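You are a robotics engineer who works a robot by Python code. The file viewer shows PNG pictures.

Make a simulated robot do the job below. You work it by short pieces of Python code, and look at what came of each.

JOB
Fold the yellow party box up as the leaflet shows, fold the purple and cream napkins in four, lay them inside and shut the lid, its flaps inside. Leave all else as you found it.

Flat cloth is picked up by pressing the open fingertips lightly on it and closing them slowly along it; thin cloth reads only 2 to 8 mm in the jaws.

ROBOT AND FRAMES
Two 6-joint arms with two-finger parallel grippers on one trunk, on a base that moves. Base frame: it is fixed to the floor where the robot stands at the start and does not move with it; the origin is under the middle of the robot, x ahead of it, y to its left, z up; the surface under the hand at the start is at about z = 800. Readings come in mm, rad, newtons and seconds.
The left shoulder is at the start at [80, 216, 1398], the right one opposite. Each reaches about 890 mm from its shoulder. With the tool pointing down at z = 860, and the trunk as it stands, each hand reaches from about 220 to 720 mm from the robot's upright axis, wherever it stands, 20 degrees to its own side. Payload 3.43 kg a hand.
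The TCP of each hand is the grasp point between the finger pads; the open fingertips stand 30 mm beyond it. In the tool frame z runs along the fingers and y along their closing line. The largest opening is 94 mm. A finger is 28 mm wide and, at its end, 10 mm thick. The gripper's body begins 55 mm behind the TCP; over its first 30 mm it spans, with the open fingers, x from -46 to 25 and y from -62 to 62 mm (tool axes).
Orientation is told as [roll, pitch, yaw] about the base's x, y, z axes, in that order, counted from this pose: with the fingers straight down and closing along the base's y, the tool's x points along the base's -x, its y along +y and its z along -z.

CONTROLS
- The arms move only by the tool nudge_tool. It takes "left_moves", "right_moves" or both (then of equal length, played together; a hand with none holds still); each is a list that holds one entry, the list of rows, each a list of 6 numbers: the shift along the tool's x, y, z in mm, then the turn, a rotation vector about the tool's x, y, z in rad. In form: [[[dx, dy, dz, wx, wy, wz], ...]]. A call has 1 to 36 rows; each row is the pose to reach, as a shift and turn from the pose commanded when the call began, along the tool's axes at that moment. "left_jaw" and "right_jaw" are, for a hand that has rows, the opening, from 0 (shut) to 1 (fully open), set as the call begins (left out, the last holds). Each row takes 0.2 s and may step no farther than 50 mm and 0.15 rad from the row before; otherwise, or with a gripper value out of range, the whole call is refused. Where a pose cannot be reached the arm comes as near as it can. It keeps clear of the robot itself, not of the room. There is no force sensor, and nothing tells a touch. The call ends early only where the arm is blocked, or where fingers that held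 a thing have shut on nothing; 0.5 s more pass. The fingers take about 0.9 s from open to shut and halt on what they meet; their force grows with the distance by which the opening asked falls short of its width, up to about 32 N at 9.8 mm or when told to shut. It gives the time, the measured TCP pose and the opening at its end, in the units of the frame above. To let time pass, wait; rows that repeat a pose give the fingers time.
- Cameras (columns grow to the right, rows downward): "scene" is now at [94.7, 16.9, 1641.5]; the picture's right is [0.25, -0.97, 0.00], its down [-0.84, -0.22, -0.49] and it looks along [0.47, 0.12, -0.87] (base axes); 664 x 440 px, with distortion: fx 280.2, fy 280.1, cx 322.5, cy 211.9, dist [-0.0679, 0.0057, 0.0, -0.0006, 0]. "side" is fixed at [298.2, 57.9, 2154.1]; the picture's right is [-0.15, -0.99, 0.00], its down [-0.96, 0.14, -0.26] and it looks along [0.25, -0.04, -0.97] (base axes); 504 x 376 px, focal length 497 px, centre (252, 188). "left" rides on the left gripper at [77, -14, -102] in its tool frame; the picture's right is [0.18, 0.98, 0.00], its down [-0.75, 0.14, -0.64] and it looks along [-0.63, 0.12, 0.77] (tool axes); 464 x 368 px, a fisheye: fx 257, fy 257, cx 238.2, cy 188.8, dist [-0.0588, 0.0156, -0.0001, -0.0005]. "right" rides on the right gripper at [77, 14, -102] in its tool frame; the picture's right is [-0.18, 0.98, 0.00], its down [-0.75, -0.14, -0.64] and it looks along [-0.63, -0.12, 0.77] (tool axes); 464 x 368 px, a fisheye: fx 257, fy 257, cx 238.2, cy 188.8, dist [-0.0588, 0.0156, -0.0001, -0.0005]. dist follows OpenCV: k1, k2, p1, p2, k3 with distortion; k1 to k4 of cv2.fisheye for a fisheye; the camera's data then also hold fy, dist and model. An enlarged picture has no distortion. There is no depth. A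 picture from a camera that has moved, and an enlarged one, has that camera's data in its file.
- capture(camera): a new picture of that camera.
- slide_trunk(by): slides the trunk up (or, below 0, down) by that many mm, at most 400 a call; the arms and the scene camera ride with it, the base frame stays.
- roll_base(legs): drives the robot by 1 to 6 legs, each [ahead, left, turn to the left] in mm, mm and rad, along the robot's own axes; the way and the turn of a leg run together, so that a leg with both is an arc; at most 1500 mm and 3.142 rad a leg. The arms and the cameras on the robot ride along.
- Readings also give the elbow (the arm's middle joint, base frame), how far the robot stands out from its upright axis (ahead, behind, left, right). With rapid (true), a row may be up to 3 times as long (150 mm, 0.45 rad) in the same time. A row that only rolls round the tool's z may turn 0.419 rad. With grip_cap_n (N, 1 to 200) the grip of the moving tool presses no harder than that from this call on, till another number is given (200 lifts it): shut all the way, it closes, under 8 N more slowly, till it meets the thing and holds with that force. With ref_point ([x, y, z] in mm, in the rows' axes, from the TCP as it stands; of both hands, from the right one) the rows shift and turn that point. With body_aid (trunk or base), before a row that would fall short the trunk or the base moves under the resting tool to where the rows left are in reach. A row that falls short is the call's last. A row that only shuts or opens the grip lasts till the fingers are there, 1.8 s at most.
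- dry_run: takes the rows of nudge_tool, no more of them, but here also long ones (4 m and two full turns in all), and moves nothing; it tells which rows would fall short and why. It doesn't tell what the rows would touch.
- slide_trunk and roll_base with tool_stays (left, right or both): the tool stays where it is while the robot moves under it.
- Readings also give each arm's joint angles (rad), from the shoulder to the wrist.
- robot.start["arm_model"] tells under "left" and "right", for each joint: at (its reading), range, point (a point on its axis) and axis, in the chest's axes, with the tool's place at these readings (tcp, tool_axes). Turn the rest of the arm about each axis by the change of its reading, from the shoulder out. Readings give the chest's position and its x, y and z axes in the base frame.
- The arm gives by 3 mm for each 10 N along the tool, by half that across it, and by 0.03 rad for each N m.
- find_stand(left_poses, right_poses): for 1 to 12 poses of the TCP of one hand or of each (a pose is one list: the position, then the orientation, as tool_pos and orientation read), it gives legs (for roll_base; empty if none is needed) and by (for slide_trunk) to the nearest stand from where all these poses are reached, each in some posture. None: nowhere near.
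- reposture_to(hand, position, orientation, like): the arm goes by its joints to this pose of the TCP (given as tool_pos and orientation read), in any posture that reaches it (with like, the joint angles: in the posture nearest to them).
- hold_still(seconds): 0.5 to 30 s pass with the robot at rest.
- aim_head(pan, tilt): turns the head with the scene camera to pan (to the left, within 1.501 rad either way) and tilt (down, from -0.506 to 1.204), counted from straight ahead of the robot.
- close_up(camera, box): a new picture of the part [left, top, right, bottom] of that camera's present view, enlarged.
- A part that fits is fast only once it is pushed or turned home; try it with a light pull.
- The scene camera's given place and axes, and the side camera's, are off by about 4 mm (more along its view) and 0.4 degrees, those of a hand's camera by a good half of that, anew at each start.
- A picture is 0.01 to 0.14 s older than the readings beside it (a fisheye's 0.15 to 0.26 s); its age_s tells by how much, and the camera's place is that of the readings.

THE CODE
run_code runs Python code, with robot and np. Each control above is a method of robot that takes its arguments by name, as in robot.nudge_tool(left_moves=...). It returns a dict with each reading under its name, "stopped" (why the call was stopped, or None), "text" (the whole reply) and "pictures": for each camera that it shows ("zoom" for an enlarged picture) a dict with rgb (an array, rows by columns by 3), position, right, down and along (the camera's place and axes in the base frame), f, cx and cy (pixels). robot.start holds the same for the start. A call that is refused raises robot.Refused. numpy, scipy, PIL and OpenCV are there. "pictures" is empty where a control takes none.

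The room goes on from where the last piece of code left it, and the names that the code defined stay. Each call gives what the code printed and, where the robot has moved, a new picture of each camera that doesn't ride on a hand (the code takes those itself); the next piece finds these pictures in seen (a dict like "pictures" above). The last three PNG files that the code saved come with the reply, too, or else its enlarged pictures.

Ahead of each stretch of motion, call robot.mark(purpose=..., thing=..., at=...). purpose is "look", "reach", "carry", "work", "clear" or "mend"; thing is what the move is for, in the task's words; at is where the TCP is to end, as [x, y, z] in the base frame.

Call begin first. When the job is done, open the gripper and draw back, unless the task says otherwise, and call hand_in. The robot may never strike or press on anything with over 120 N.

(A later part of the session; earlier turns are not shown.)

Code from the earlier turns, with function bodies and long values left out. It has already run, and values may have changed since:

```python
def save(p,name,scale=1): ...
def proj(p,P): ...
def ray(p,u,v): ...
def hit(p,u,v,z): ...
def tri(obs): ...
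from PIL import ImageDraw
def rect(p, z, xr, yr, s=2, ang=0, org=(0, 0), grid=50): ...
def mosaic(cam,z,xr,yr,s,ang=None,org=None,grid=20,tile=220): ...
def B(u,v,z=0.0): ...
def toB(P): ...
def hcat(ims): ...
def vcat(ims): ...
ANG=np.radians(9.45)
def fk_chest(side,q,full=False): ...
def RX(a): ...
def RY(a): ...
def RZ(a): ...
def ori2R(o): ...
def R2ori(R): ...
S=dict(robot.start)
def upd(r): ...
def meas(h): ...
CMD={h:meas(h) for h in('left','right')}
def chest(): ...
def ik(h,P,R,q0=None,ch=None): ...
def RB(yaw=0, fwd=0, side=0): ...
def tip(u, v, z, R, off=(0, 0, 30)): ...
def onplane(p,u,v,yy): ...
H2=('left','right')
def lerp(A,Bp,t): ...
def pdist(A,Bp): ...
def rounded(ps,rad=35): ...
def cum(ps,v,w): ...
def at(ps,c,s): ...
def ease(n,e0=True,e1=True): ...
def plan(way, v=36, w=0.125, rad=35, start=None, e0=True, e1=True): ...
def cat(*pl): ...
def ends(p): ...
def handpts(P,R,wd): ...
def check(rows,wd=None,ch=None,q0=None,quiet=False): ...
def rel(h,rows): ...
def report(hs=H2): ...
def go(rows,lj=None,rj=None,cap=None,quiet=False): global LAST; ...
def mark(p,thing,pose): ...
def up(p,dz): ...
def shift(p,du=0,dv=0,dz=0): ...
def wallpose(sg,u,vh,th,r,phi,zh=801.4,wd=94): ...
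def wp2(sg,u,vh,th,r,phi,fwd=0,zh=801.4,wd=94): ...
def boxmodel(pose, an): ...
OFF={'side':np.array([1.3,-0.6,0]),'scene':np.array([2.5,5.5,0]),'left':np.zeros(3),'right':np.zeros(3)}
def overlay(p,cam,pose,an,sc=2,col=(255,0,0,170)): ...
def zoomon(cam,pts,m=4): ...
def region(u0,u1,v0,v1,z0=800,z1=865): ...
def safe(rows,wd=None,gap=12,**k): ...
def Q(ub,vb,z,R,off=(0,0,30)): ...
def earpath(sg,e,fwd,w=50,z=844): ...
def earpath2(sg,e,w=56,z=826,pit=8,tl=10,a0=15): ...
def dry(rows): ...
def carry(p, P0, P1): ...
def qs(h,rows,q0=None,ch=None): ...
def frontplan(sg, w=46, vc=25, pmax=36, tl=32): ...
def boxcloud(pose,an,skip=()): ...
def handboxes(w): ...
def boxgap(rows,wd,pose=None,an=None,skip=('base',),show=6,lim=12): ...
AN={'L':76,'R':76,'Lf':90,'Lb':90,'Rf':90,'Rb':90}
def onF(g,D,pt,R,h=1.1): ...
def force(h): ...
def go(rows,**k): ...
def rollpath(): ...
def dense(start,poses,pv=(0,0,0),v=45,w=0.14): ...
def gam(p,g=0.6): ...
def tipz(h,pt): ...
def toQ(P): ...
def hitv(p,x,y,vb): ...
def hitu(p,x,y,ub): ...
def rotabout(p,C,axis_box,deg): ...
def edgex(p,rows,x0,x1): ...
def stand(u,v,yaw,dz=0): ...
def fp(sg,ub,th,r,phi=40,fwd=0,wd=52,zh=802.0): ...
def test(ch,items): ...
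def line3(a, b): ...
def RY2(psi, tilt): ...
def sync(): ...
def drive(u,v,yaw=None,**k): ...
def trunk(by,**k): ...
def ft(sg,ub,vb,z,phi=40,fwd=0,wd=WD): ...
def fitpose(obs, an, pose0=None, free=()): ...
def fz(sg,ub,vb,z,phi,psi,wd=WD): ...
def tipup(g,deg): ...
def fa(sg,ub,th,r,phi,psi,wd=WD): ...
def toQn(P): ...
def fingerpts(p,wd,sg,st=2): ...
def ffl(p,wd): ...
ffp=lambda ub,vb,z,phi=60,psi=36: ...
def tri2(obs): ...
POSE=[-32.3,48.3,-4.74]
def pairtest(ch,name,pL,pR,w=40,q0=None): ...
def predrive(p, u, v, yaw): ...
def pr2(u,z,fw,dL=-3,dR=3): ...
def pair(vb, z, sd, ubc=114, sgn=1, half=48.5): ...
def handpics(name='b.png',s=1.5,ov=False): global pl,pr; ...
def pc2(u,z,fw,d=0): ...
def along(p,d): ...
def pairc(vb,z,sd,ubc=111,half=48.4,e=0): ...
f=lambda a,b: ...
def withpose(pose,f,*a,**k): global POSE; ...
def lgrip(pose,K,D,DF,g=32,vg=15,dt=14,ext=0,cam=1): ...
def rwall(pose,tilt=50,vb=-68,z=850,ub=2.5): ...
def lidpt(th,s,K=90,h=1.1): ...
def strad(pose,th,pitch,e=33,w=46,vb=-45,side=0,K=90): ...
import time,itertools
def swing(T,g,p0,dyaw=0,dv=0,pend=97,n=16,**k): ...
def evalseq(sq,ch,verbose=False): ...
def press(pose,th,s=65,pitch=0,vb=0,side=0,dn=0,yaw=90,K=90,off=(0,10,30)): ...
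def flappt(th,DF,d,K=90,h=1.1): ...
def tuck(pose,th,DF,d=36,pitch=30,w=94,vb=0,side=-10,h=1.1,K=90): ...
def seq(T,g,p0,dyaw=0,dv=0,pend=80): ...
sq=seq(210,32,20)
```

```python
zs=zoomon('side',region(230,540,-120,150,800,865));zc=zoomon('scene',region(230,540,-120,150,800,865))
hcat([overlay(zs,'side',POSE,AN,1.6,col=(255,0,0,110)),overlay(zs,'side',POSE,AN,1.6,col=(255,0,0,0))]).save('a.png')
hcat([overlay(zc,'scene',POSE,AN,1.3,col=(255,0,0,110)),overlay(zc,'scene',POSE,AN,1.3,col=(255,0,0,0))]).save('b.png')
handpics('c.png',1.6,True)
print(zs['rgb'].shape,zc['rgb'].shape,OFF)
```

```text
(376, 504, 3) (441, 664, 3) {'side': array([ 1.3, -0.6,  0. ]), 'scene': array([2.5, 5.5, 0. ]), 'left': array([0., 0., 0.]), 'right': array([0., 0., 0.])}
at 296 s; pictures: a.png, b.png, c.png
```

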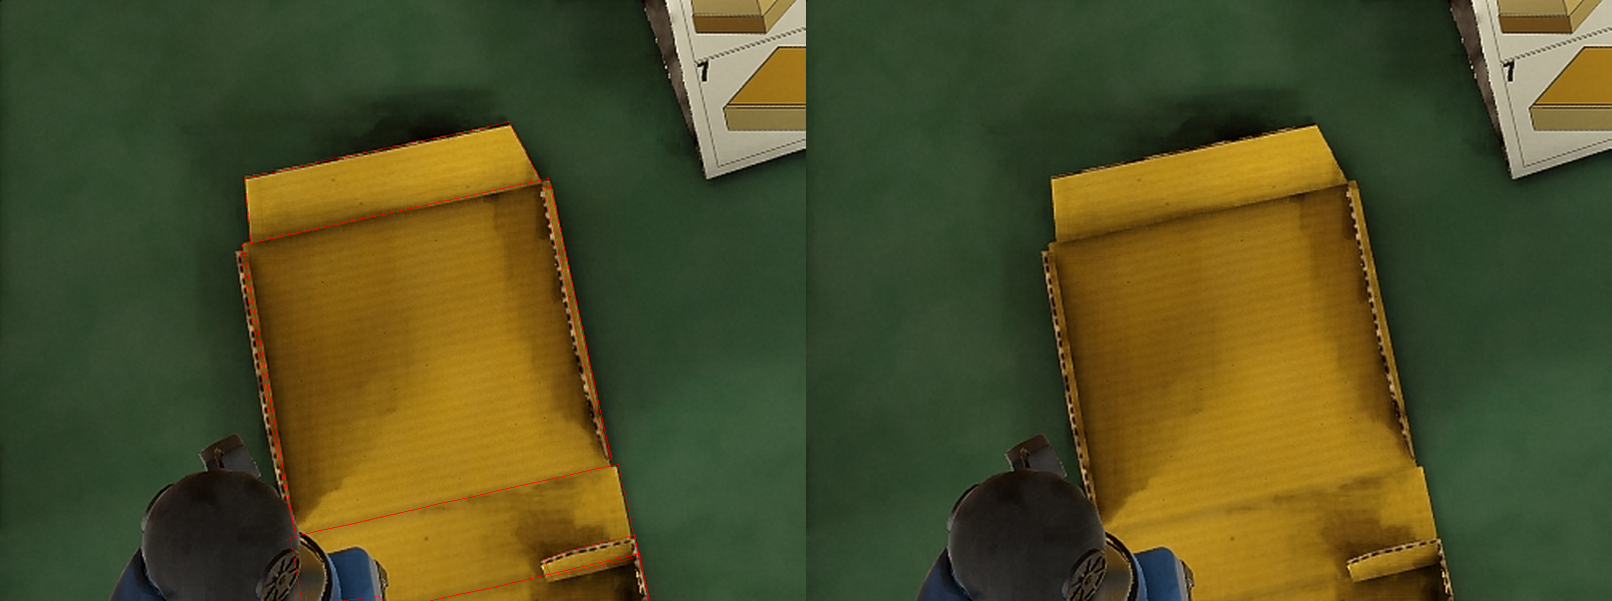

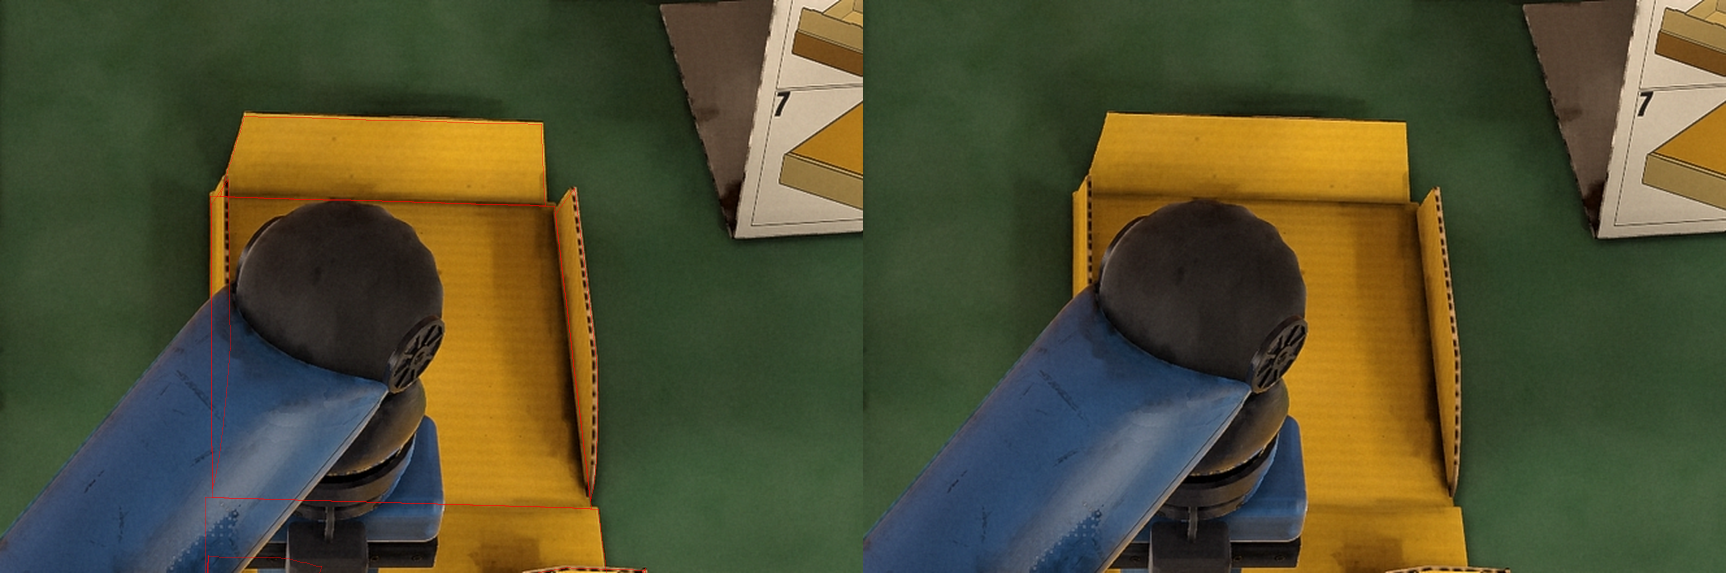

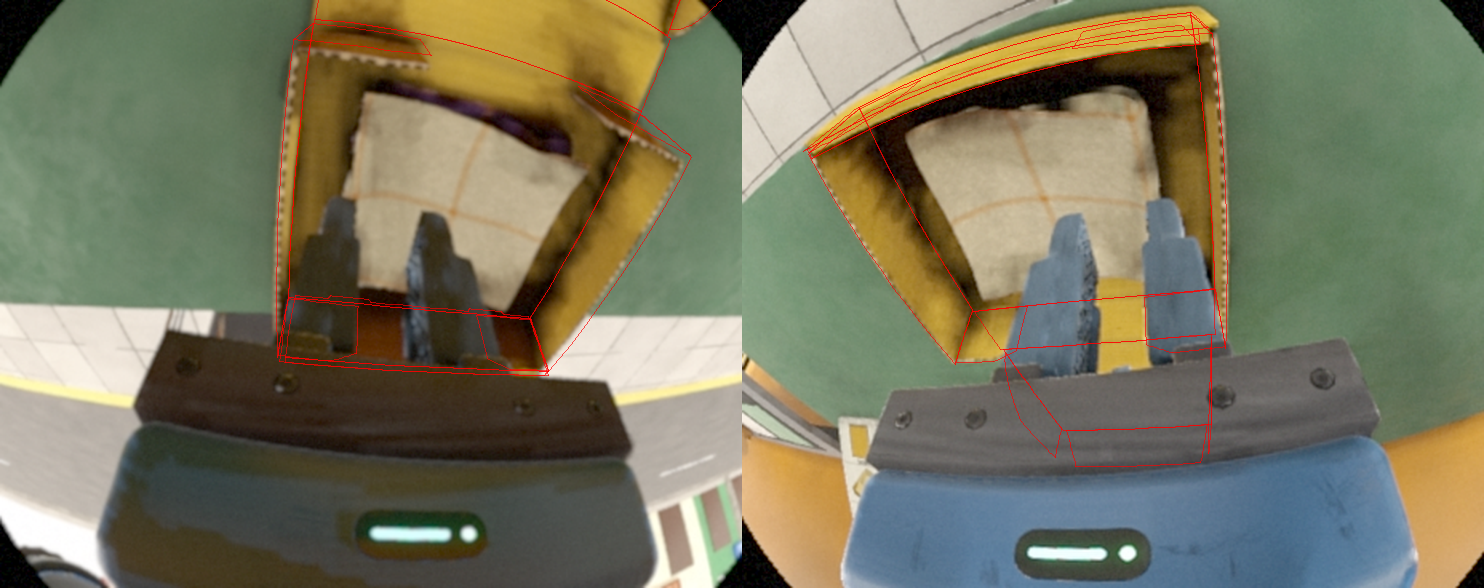

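```python
AN['DL']=93
x,y,hd=S['robot x, y, heading'];Rr=RZ(np.degrees(ANG-hd)-5)
for h in H2:print(h,toQ(Rr@(CMD[h][0]-np.array([x,y,0]))+B(-268,35,0)).round())
print(evalseq(seq(210,30,20),stand(-268,35,-5,-62)))
GL=lgrip(POSE,0,0,110,30,17);GR=rwall(POSE)
mark('reach','lid of the yellow party box',GL)
r=drive(-268,35,-5);report();print(S['chest position'],S['left_joint angles'],S['right_joint angles'])
```

```text
left [205. -42. 945.]
right [103. -65. 945.]
err 0 marg 0.09 0.25 clear 222 217 dq 0.32 sing 0.40
stopped None t 298.0 axis [-264.3   36.     0. ] heading -4.75
  left TCP(box) [168.4  -8.4 945.3] off cmd [0. 0. 0.] rot [0. 0. 0.] w 22.4
  right TCP(box) [ 65.1 -22.9 945.4] off cmd [0. 0. 0.] rot [0. 0. 0.] w 21.9
[168.6, 145.8, 1437.2] [-0.508, 0.227, 0.0, 1.635, 0.133, -1.899, -2.375] [-0.696, -0.155, 0.0, 2.075, -0.134, -1.815, 0.429]
at 298 s; pictures: scene, side
```

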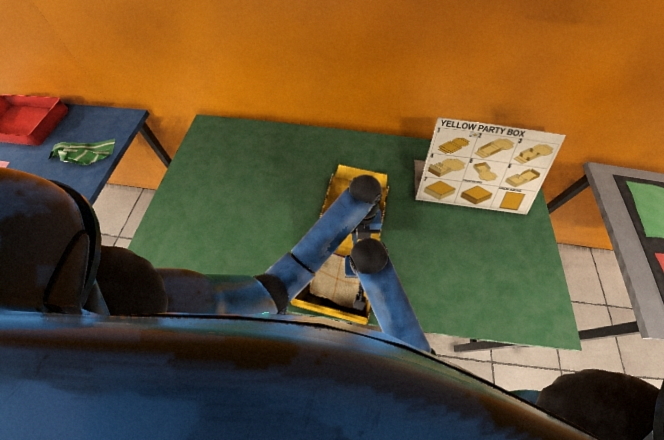

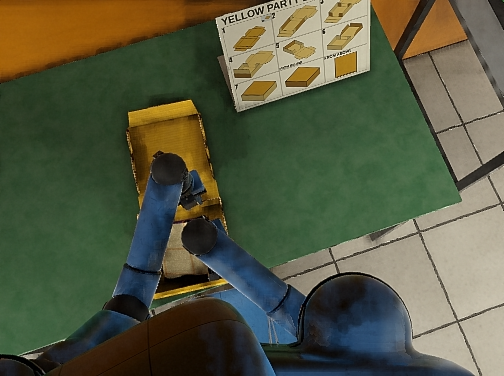

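```python
def qs(p,dub=0,dvb=0,dz=0):return (p[0]+RZ(np.degrees(ANG)+POSE[2])@np.array([dub,dvb,dz],float),p[1])
CL=qs(GL,25,0,12.5);preL=along(CL,-45);preR=qs(GR,0,-15,48)
DZ=100
mL=(up(lerp(CMD['left'],up(preL,DZ),.4),0)[0],lerp(CMD['left'],preL,.3)[1]);mR=(lerp(CMD['right'],up(preR,DZ),.5)[0],lerp(CMD['right'],preR,.25)[1])
p=plan({'left':[mL,up(preL,DZ)],'right':[mR,up(preR,DZ)]},v=42,w=0.135)
q=safe(p,{'left':36,'right':26});boxgap(p,{'left':36,'right':26},lim=25);ok=dry(p)
cp,cR=chest();ch2=(cp-[0,0,DZ],cR)
check({'left':[preL,CL,GL],'right':[preR,GR,GR]},{'left':36,'right':26},ch=ch2,q0=q)
boxgap({'left':[preL,CL],'right':[preR,GR]},{'left':36,'right':26},lim=25)
if ok:
    mark('reach','lid flap and front wall of the yellow party box',GL)
    if go(p,lj=36,rj=26):
        trunk(-DZ);report();handpics('c.png',1.6,True)
```

```text
rows 14 hand gap 55@0 arm gap 36@0 {'left': ('err 0.0 margin 0.12 dq 0.07 zmin 914', [-0.05, 0.74, 0.0, 0.83, 0.53, -1.24, -1.7]), 'right': ('err 0.0 margin 0.13 dq 0.21 zmin 918', [0.13, -0.55, 0.0, 2.36, 0.9, -1.83, -1.47])}
 boxgap left []
 boxgap right []
dry: every row is in reach
rows 3 hand gap 356@2 arm gap 263@2 {'left': ('err 0.0 margin 0.32 dq 0.47 zmin 798', [-0.09, 0.74, 0.0, 0.67, 0.56, -1.08, -1.76]), 'right': ('err 0.0 margin 0.18 dq 0.17 zmin 839', [0.04, -0.56, 0.0, 2.22, 0.88, -1.66, -1.53])}
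 boxgap left ['0:14 tip/DF', '1:1 tip/DF']
 boxgap right ['0:24 tip/F', '1:3 finger/R']
t 301.3
  left TCP(box) [465.8  59.  987.1] off cmd [ 0.8 -2.8 -1. ] rot [0.002 0.001 0.002] w 36.5
  right TCP(box) [ -38.   -60.1 1016.7] off cmd [ 0.6 -2.6 -0.6] rot [ 0.     0.002 -0.005] w 25.8
trunk None [170.2, 141.6, 1337.3]
  left TCP(box) [466.   58.8 888.5] off cmd [0. 0. 0.] rot [0. 0. 0.] w 36.5
  right TCP(box) [-37.6 -60.5 917.3] off cmd [0. 0. 0.] rot [0. 0. 0.] w 25.8
at 303 s; pictures: scene, side, c.png
```

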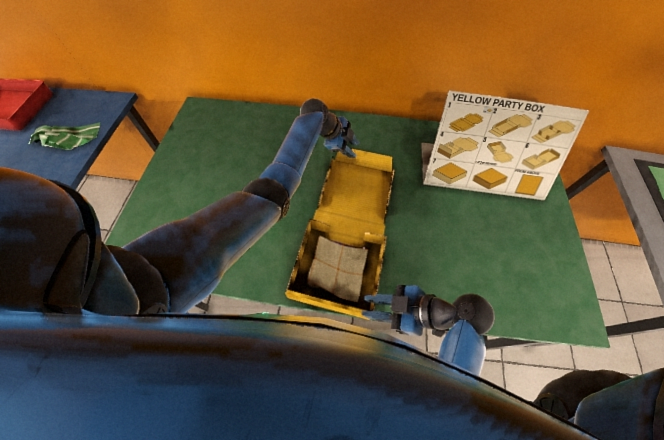

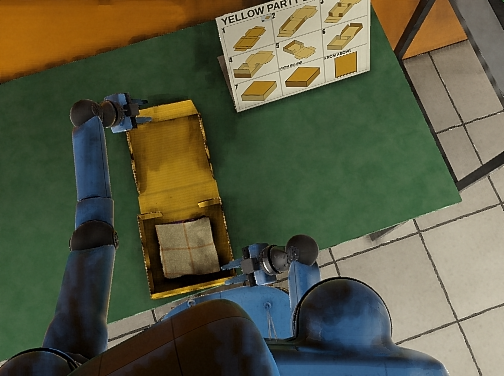

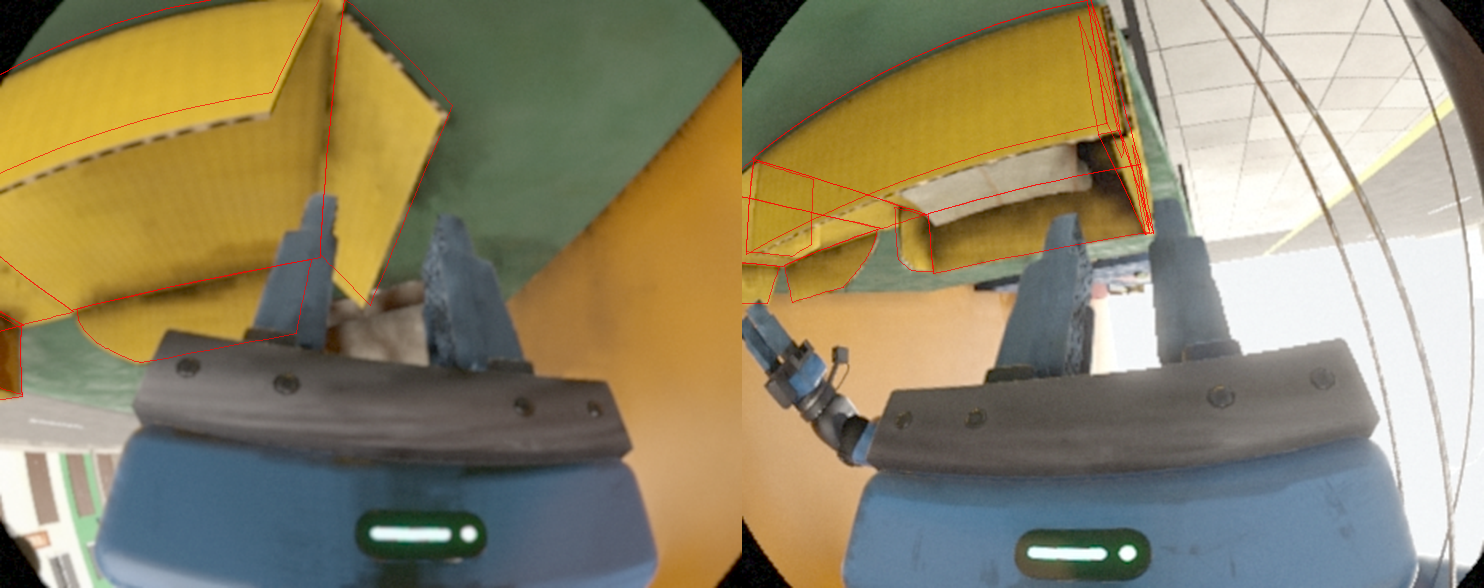

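```python
zs=zoomon('side',region(-50,520,-130,170,800,865));zl=robot.close_up(camera='left',box=[120,0,330,200])['pictures']['zoom'];zr=robot.close_up(camera='right',box=[90,0,290,190])['pictures']['zoom']
overlay(zs,'side',POSE,AN,2.6,col=(255,0,0,110)).save('a.png')
hcat([overlay(zl,'left',POSE,AN,1.8,col=(255,0,0,140)),overlay(zr,'right',POSE,AN,1.8,col=(255,0,0,140))]).save('b.png')
print(zs['rgb'].shape,zl['rgb'].shape,zr['rgb'].shape,S['robot x, y, heading'])
```

```text
(376, 504, 3) (464, 464, 3) (464, 464, 3) [173.0, 139.2, 0.082]
at 303 s; pictures: a.png, b.png
```

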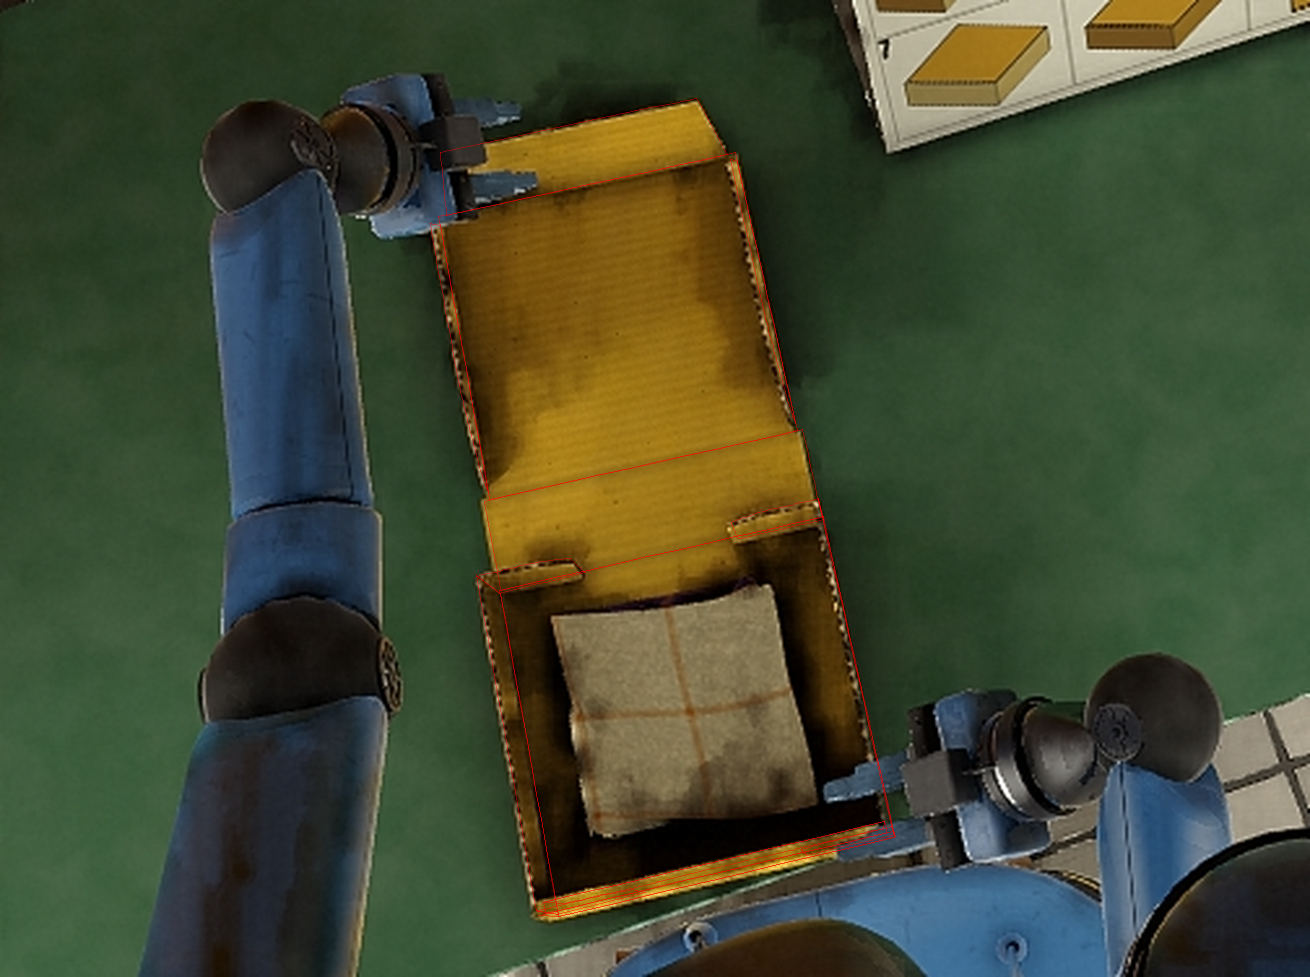

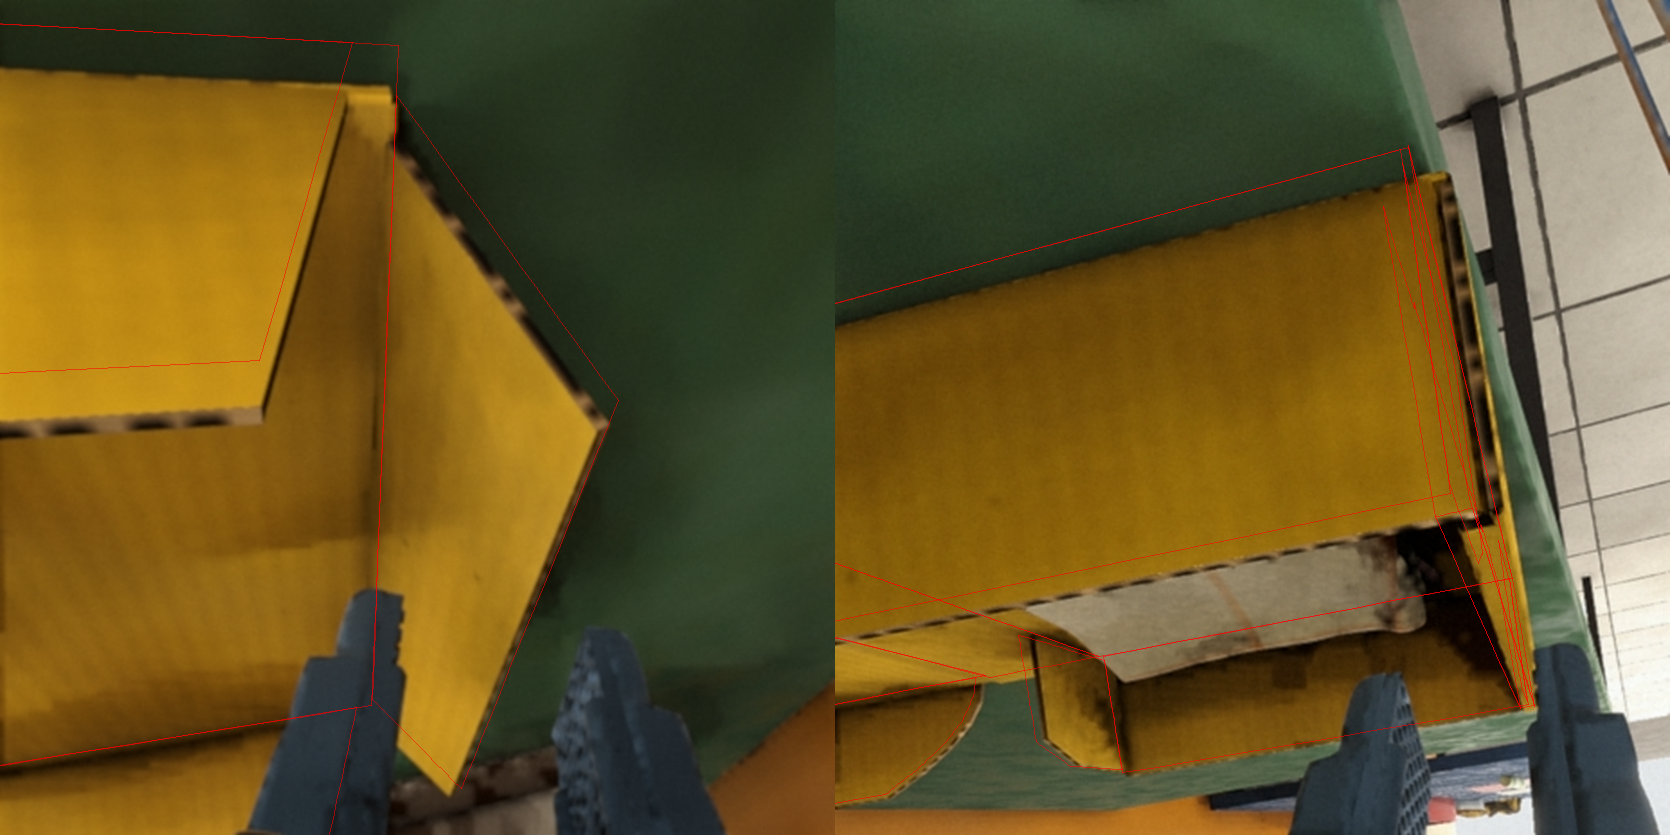

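```python
def drawhands(I,p,cam,sc,hs=H2):
    d=ImageDraw.Draw(I,'RGBA');off=RZ(np.degrees(ANG))@OFF[cam]
    for h in hs:
        P,R=meas(h);w=max(0,S[h+'_width']-0)
        for sg in(-1,1):
            X=np.array([[x,sg*(w/2+y),30] for x,y in((-14,0),(14,0),(14,10),(-14,10),(-14,0))])@R.T+P+off
            d.line([tuple(x) for x in (proj(p,X)+.5)*sc],fill=(0,255,255,255))
    return I
z1=zoomon('side',region(430,540,-20,130,800,900));z2=zoomon('side',region(-60,40,-110,20,800,900))
hcat([drawhands(overlay(z,'side',POSE,AN,1.7,col=(255,0,0,110)),z,'side',1.7) for z in(z1,z2)]).save('a.png')
f=lambda x,y,o=0:((x-o)/1.8-.5,y/1.8-.5)
obsL=[(zl,'left','DF',2,*f(603,427)),(zl,'left','DF',1,*f(451,794)),(zl,'left','DL',6,*f(263,414)),(zl,'left','D',2,*f(391,95))]
obsR=[(zr,'right','F',0,*f(1445,180,835)),(zr,'right','F',1,*f(1500,512,835)),(zr,'right','F',2,*f(1535,706,835)),(zr,'right','L',2,*f(1128,774,835)),(zr,'right','L',1,*f(1103,660,835))]
fitpose(obsL,AN,free=('DF','DL'));fitpose(obsR,AN,free=('F',));P2=fitpose(obsL+obsR,AN,free=('DF','DL','F'))
```

```text
fit [-34.91  52.8   -5.79  61.91  95.34] res [0.8 0.6 0.6 0.3]
fit [-34.38  54.75  -5.98  88.7 ] res [0.7 0.4 2.4 1.6 1.8]
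fit [-34.78  54.39  -5.97  61.82  95.54  89.02] res [1.1 0.6 0.4 0.5 1.  0.2 2.4 1.4 2. ]
at 303 s; pictures: a.png
```

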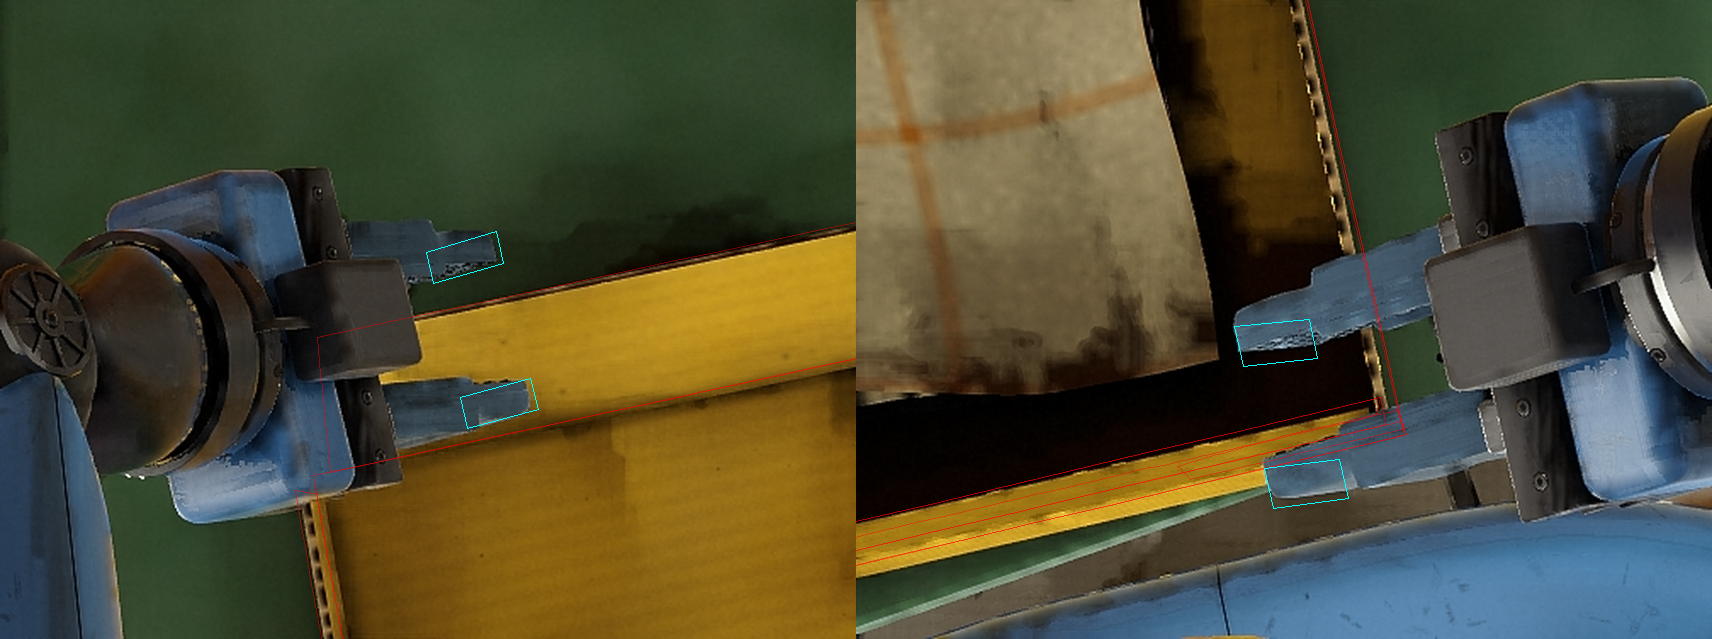

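```python
POSE=[-34.8,51.5,-5.4];AN.update(DF=62,DL=94.5,F=88.8)
GL=lgrip(POSE,0,0,110,30,17,17.5);GR=rwall(POSE,z=850.5)
CL=qs(GL,27,0,10.5)
p=plan({'left':[along(CL,-18),CL],'right':[qs(GR,0,-3,20),GR]},v=20,rad=15)
safe(p,{'left':36,'right':26});boxgap(p,{'left':36,'right':26},lim=8)
p2={'left':[CL]*2+plan({'left':[GL]},v=12,start={'left':CL})['left']};n=len(p2['left']);p2['right']=[GR]*n
boxgap({'left':[GL]},{'left':36},an={**AN,'DF':92},skip=('base','DF'),lim=20)
if dry(cat(p,p2)):
    mark('reach','lid flap and front wall of the yellow party box',GL)
    if go(p) and go(p2,rj=0):
        go({'left':[GL]*3},lj=0)
        force('left');force('right');handpics('c.png',1.6,False)
        z1=zoomon('side',region(-50,520,-130,170,800,865));overlay(z1,'side',POSE,{**AN,'DF':110},2.4,col=(255,0,0,110)).save('a.png')
```

```text
rows 3 hand gap 379@2 arm gap 265@0 {'left': ('err 0.0 margin 0.38 dq 0.19 zmin 812', [-0.09, 0.89, 0.0, 0.42, 0.6, -1.01, -1.84]), 'right': ('err 0.0 margin 0.24 dq 0.08 zmin 840', [-0.0, -0.58, 0.0, 2.23, 0.87, -1.61, -1.51])}
 boxgap left ['0:8 tip/DF', '1:7 tip/DF', '2:2 tip/DF']
 boxgap right ['2:4 finger/R']
 boxgap left ['0:1 tip/D']
dry: every row is in reach
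t 304.2
  left TCP(box) [474.4  35.2 851.9] off cmd [-0.1 -0.3 -0.9] rot [0.002 0.001 0.003] w 36.5
  right TCP(box) [-41.  -39.4 869.6] off cmd [-0.1 -0.1 -0.2] rot [ 0.001 -0.006  0.008] w 25.8
t 306.5
  left TCP(box) [453.3  37.3 856.6] off cmd [ 5.6 -0.7 14.3] rot [ 0.006 -0.037  0.005] w 38.6
  right TCP(box) [-42.  -39.5 869.3] off cmd [-1.2 -0.2 -0.5] rot [ 0.001 -0.009  0.008] w 12.9
t 307.9
  left TCP(box) [444.8  38.  862.2] off cmd [-2.9 -0.  19.9] rot [ 0.006 -0.009 -0.003] w 4.2
  left force on tool (box axes) [ -3. -30.  87.] torque [ 0.18 -0.31 -0.09]
  right force on tool (box axes) [-14.  -0.   2.] torque [ 0.05 -0.6   0.17]
at 308 s; pictures: scene, side, c.png, a.png
```

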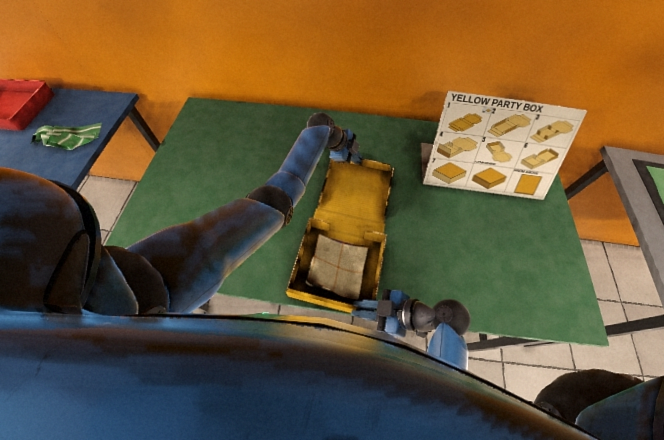

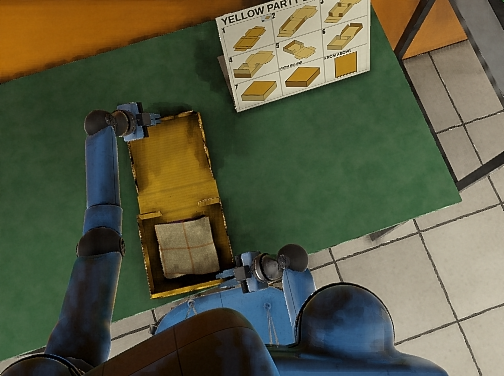

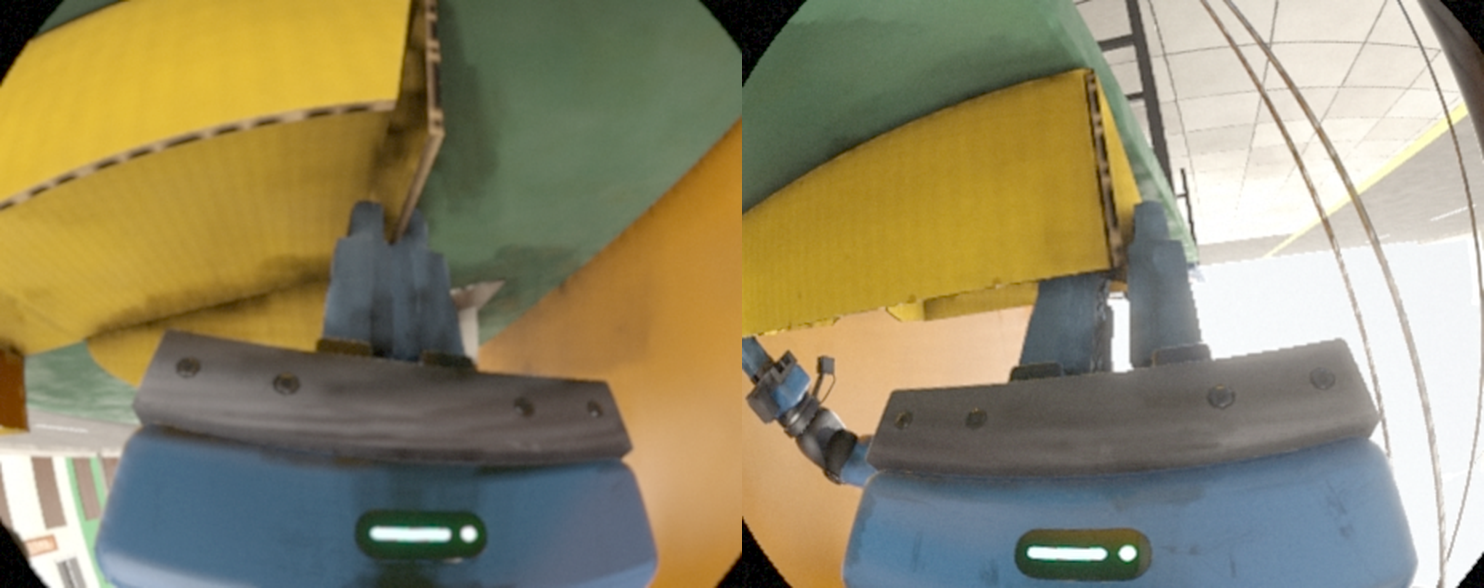

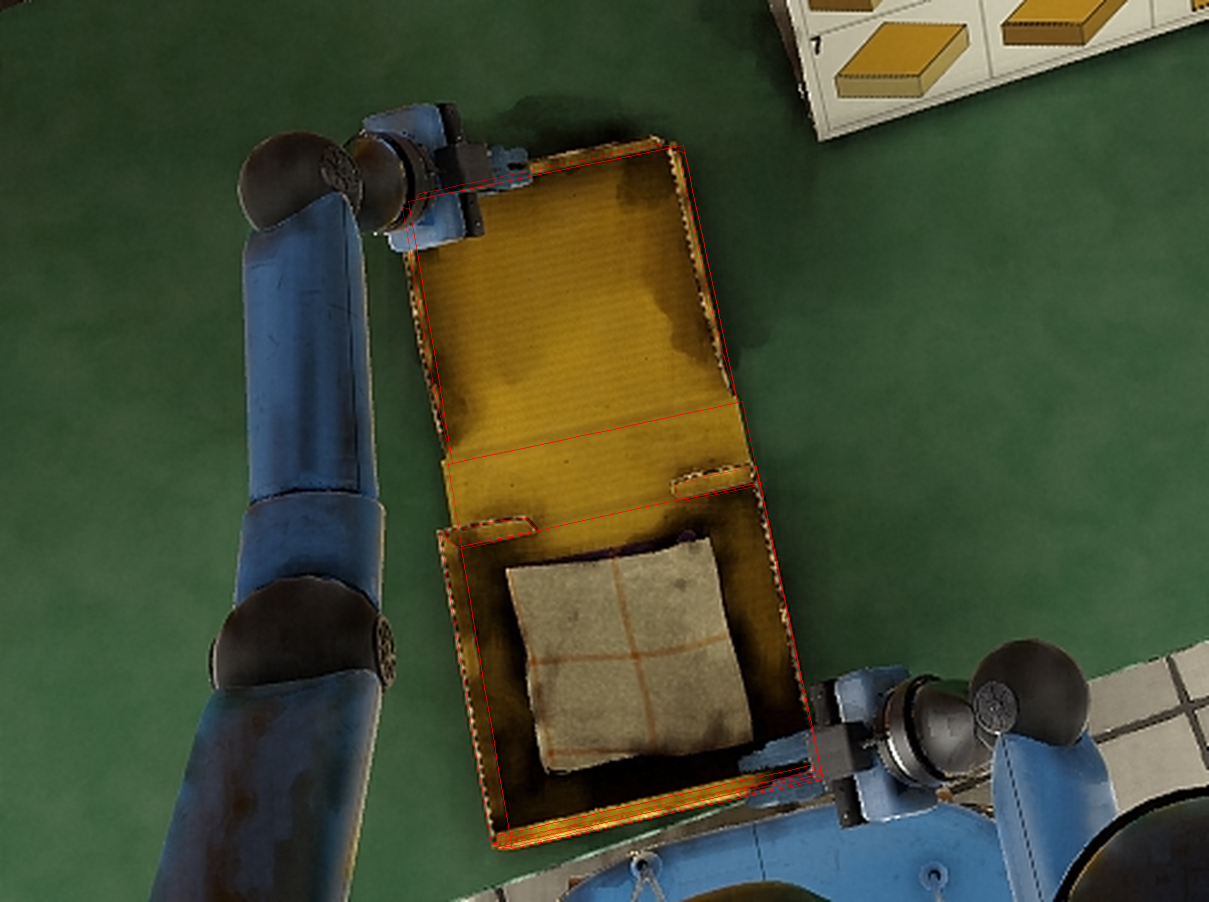

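```python
zl=robot.close_up(camera='left',box=[170,40,320,190])['pictures']['zoom']
z1=zoomon('side',region(420,520,-60,130,800,900));zc=zoomon('scene',region(400,520,-100,130,800,900))
hcat([drawhands(overlay(gam(zl),'left',POSE,{**AN,'DF':100},1.8,col=(255,0,0,100)),zl,'left',1.8,['left'])]).save('a.png')
hcat([overlay(z1,'side',POSE,{**AN,'DF':100},1.7,col=(255,0,0,60)),overlay(zc,'scene',POSE,{**AN,'DF':100},1.3,col=(255,0,0,60))]).save('b.png')
m=meas('left');print(toQ(m[0]+m[1]@[0,0,30]),LAST['text'])
```

```text
[487.80957506  16.8205454  837.78933598] clock: 307.9
left_tool_pos: [872.1, 257.6, 862.2]
left_orientation: [0.407, -0.482, -1.702]
left_width: 4.2
left_joint angles: [-0.093, 0.7, 0.0, 0.801, 0.538, -1.166, -1.717]
left_elbow: [495.0, 360.0, 1084.0]
right_tool_pos: [403.6, 101.2, 870.3]
right_orientation: [-0.028, -0.874, 1.668]
right_width: 12.9
right_joint angles: [0.0, -0.579, 0.0, 2.224, 0.876, -1.609, -1.522]
right_elbow: [100.0, -80.0, 1014.0]
left joints allow a turn about the tool's z of: [1.222, -4.712]
trunk travel left (down, up): [-669.0, 171.0]
robot x, y, heading: [172.9, 139.2, 0.082]
stands out: [740.0, 380.0, 330.0, 380.0]
chest position: [162.7, 140.3, 1337.4]
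chest axes: [[0.9968, 0.0797, 0.0062], [-0.0797, 0.9968, 0.0006], [-0.0061, -0.0011, 1.0]]
head pan, tilt: [0.255, 1.061]
at 308 s; pictures: a.png, b.png
```

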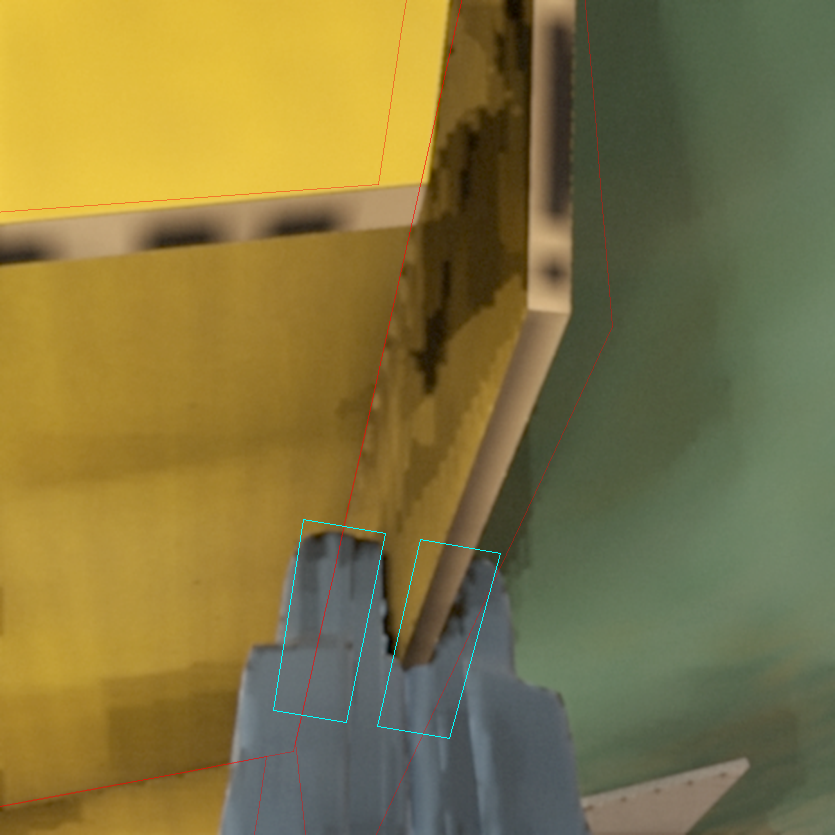

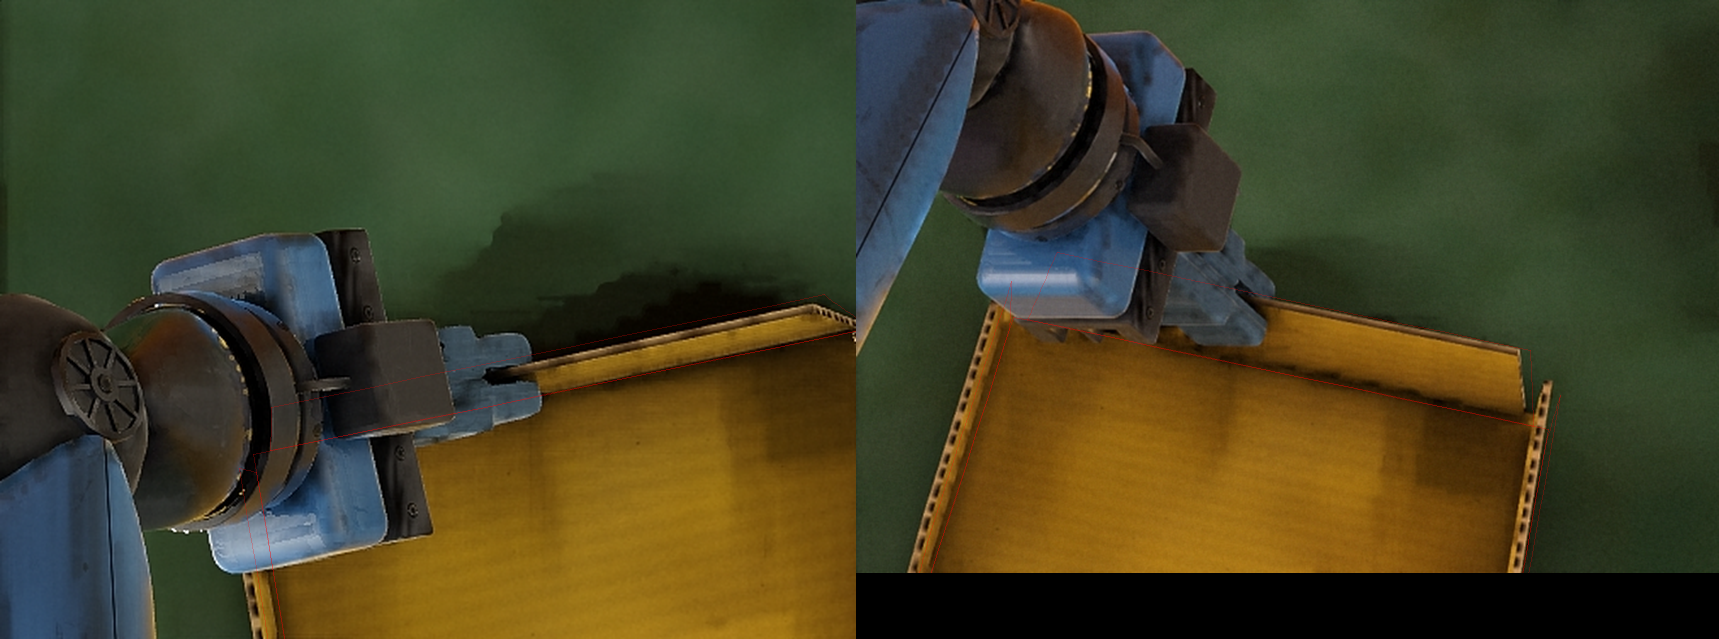

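```python
G2=lgrip(POSE,0,0,110,30,17,37.5);print(toB(G2[0])-toB(CMD['left'][0]))
mark('mend','front flap of the lid',G2)
go({'left':[lerp(CMD['left'],G2,.6),G2]});force('left');force('right');print(S['chest axes'],S['chest position'])
zl=robot.close_up(camera='left',box=[170,40,320,190])['pictures']['zoom']
z1=zoomon('side',region(420,520,-60,130,800,900));zc=zoomon('scene',region(400,520,-100,130,800,900))
hcat([drawhands(overlay(gam(zl),'left',POSE,{**AN,'DF':110},1.8,col=(255,0,0,100)),zl,'left',1.8,['left'])]).save('a.png')
hcat([overlay(z1,'side',POSE,{**AN,'DF':110},1.7,col=(255,0,0,60)),overlay(zc,'scene',POSE,{**AN,'DF':110},1.3,col=(255,0,0,60))]).save('b.png')
```

```text
[-6.81004492  0.64373878 18.79385242]
t 308.6
  left TCP(box) [442.1  38.6 861.9] off cmd [ 1.2 -0.1  0.8] rot [ 0.009 -0.004  0.004] w 2.5
  left force on tool (box axes) [ 8. -1.  5.] torque [ 0.28 -0.15  0.12]
  right force on tool (box axes) [ 2. -1. -2.] torque [ 0.11 -0.04  0.2 ]
[[0.9968, 0.0795, -0.0003], [-0.0795, 0.9968, 0.0001], [0.0003, 0.0, 1.0]] [171.0, 141.5, 1336.8]
at 309 s; pictures: scene, side, a.png, b.png
```

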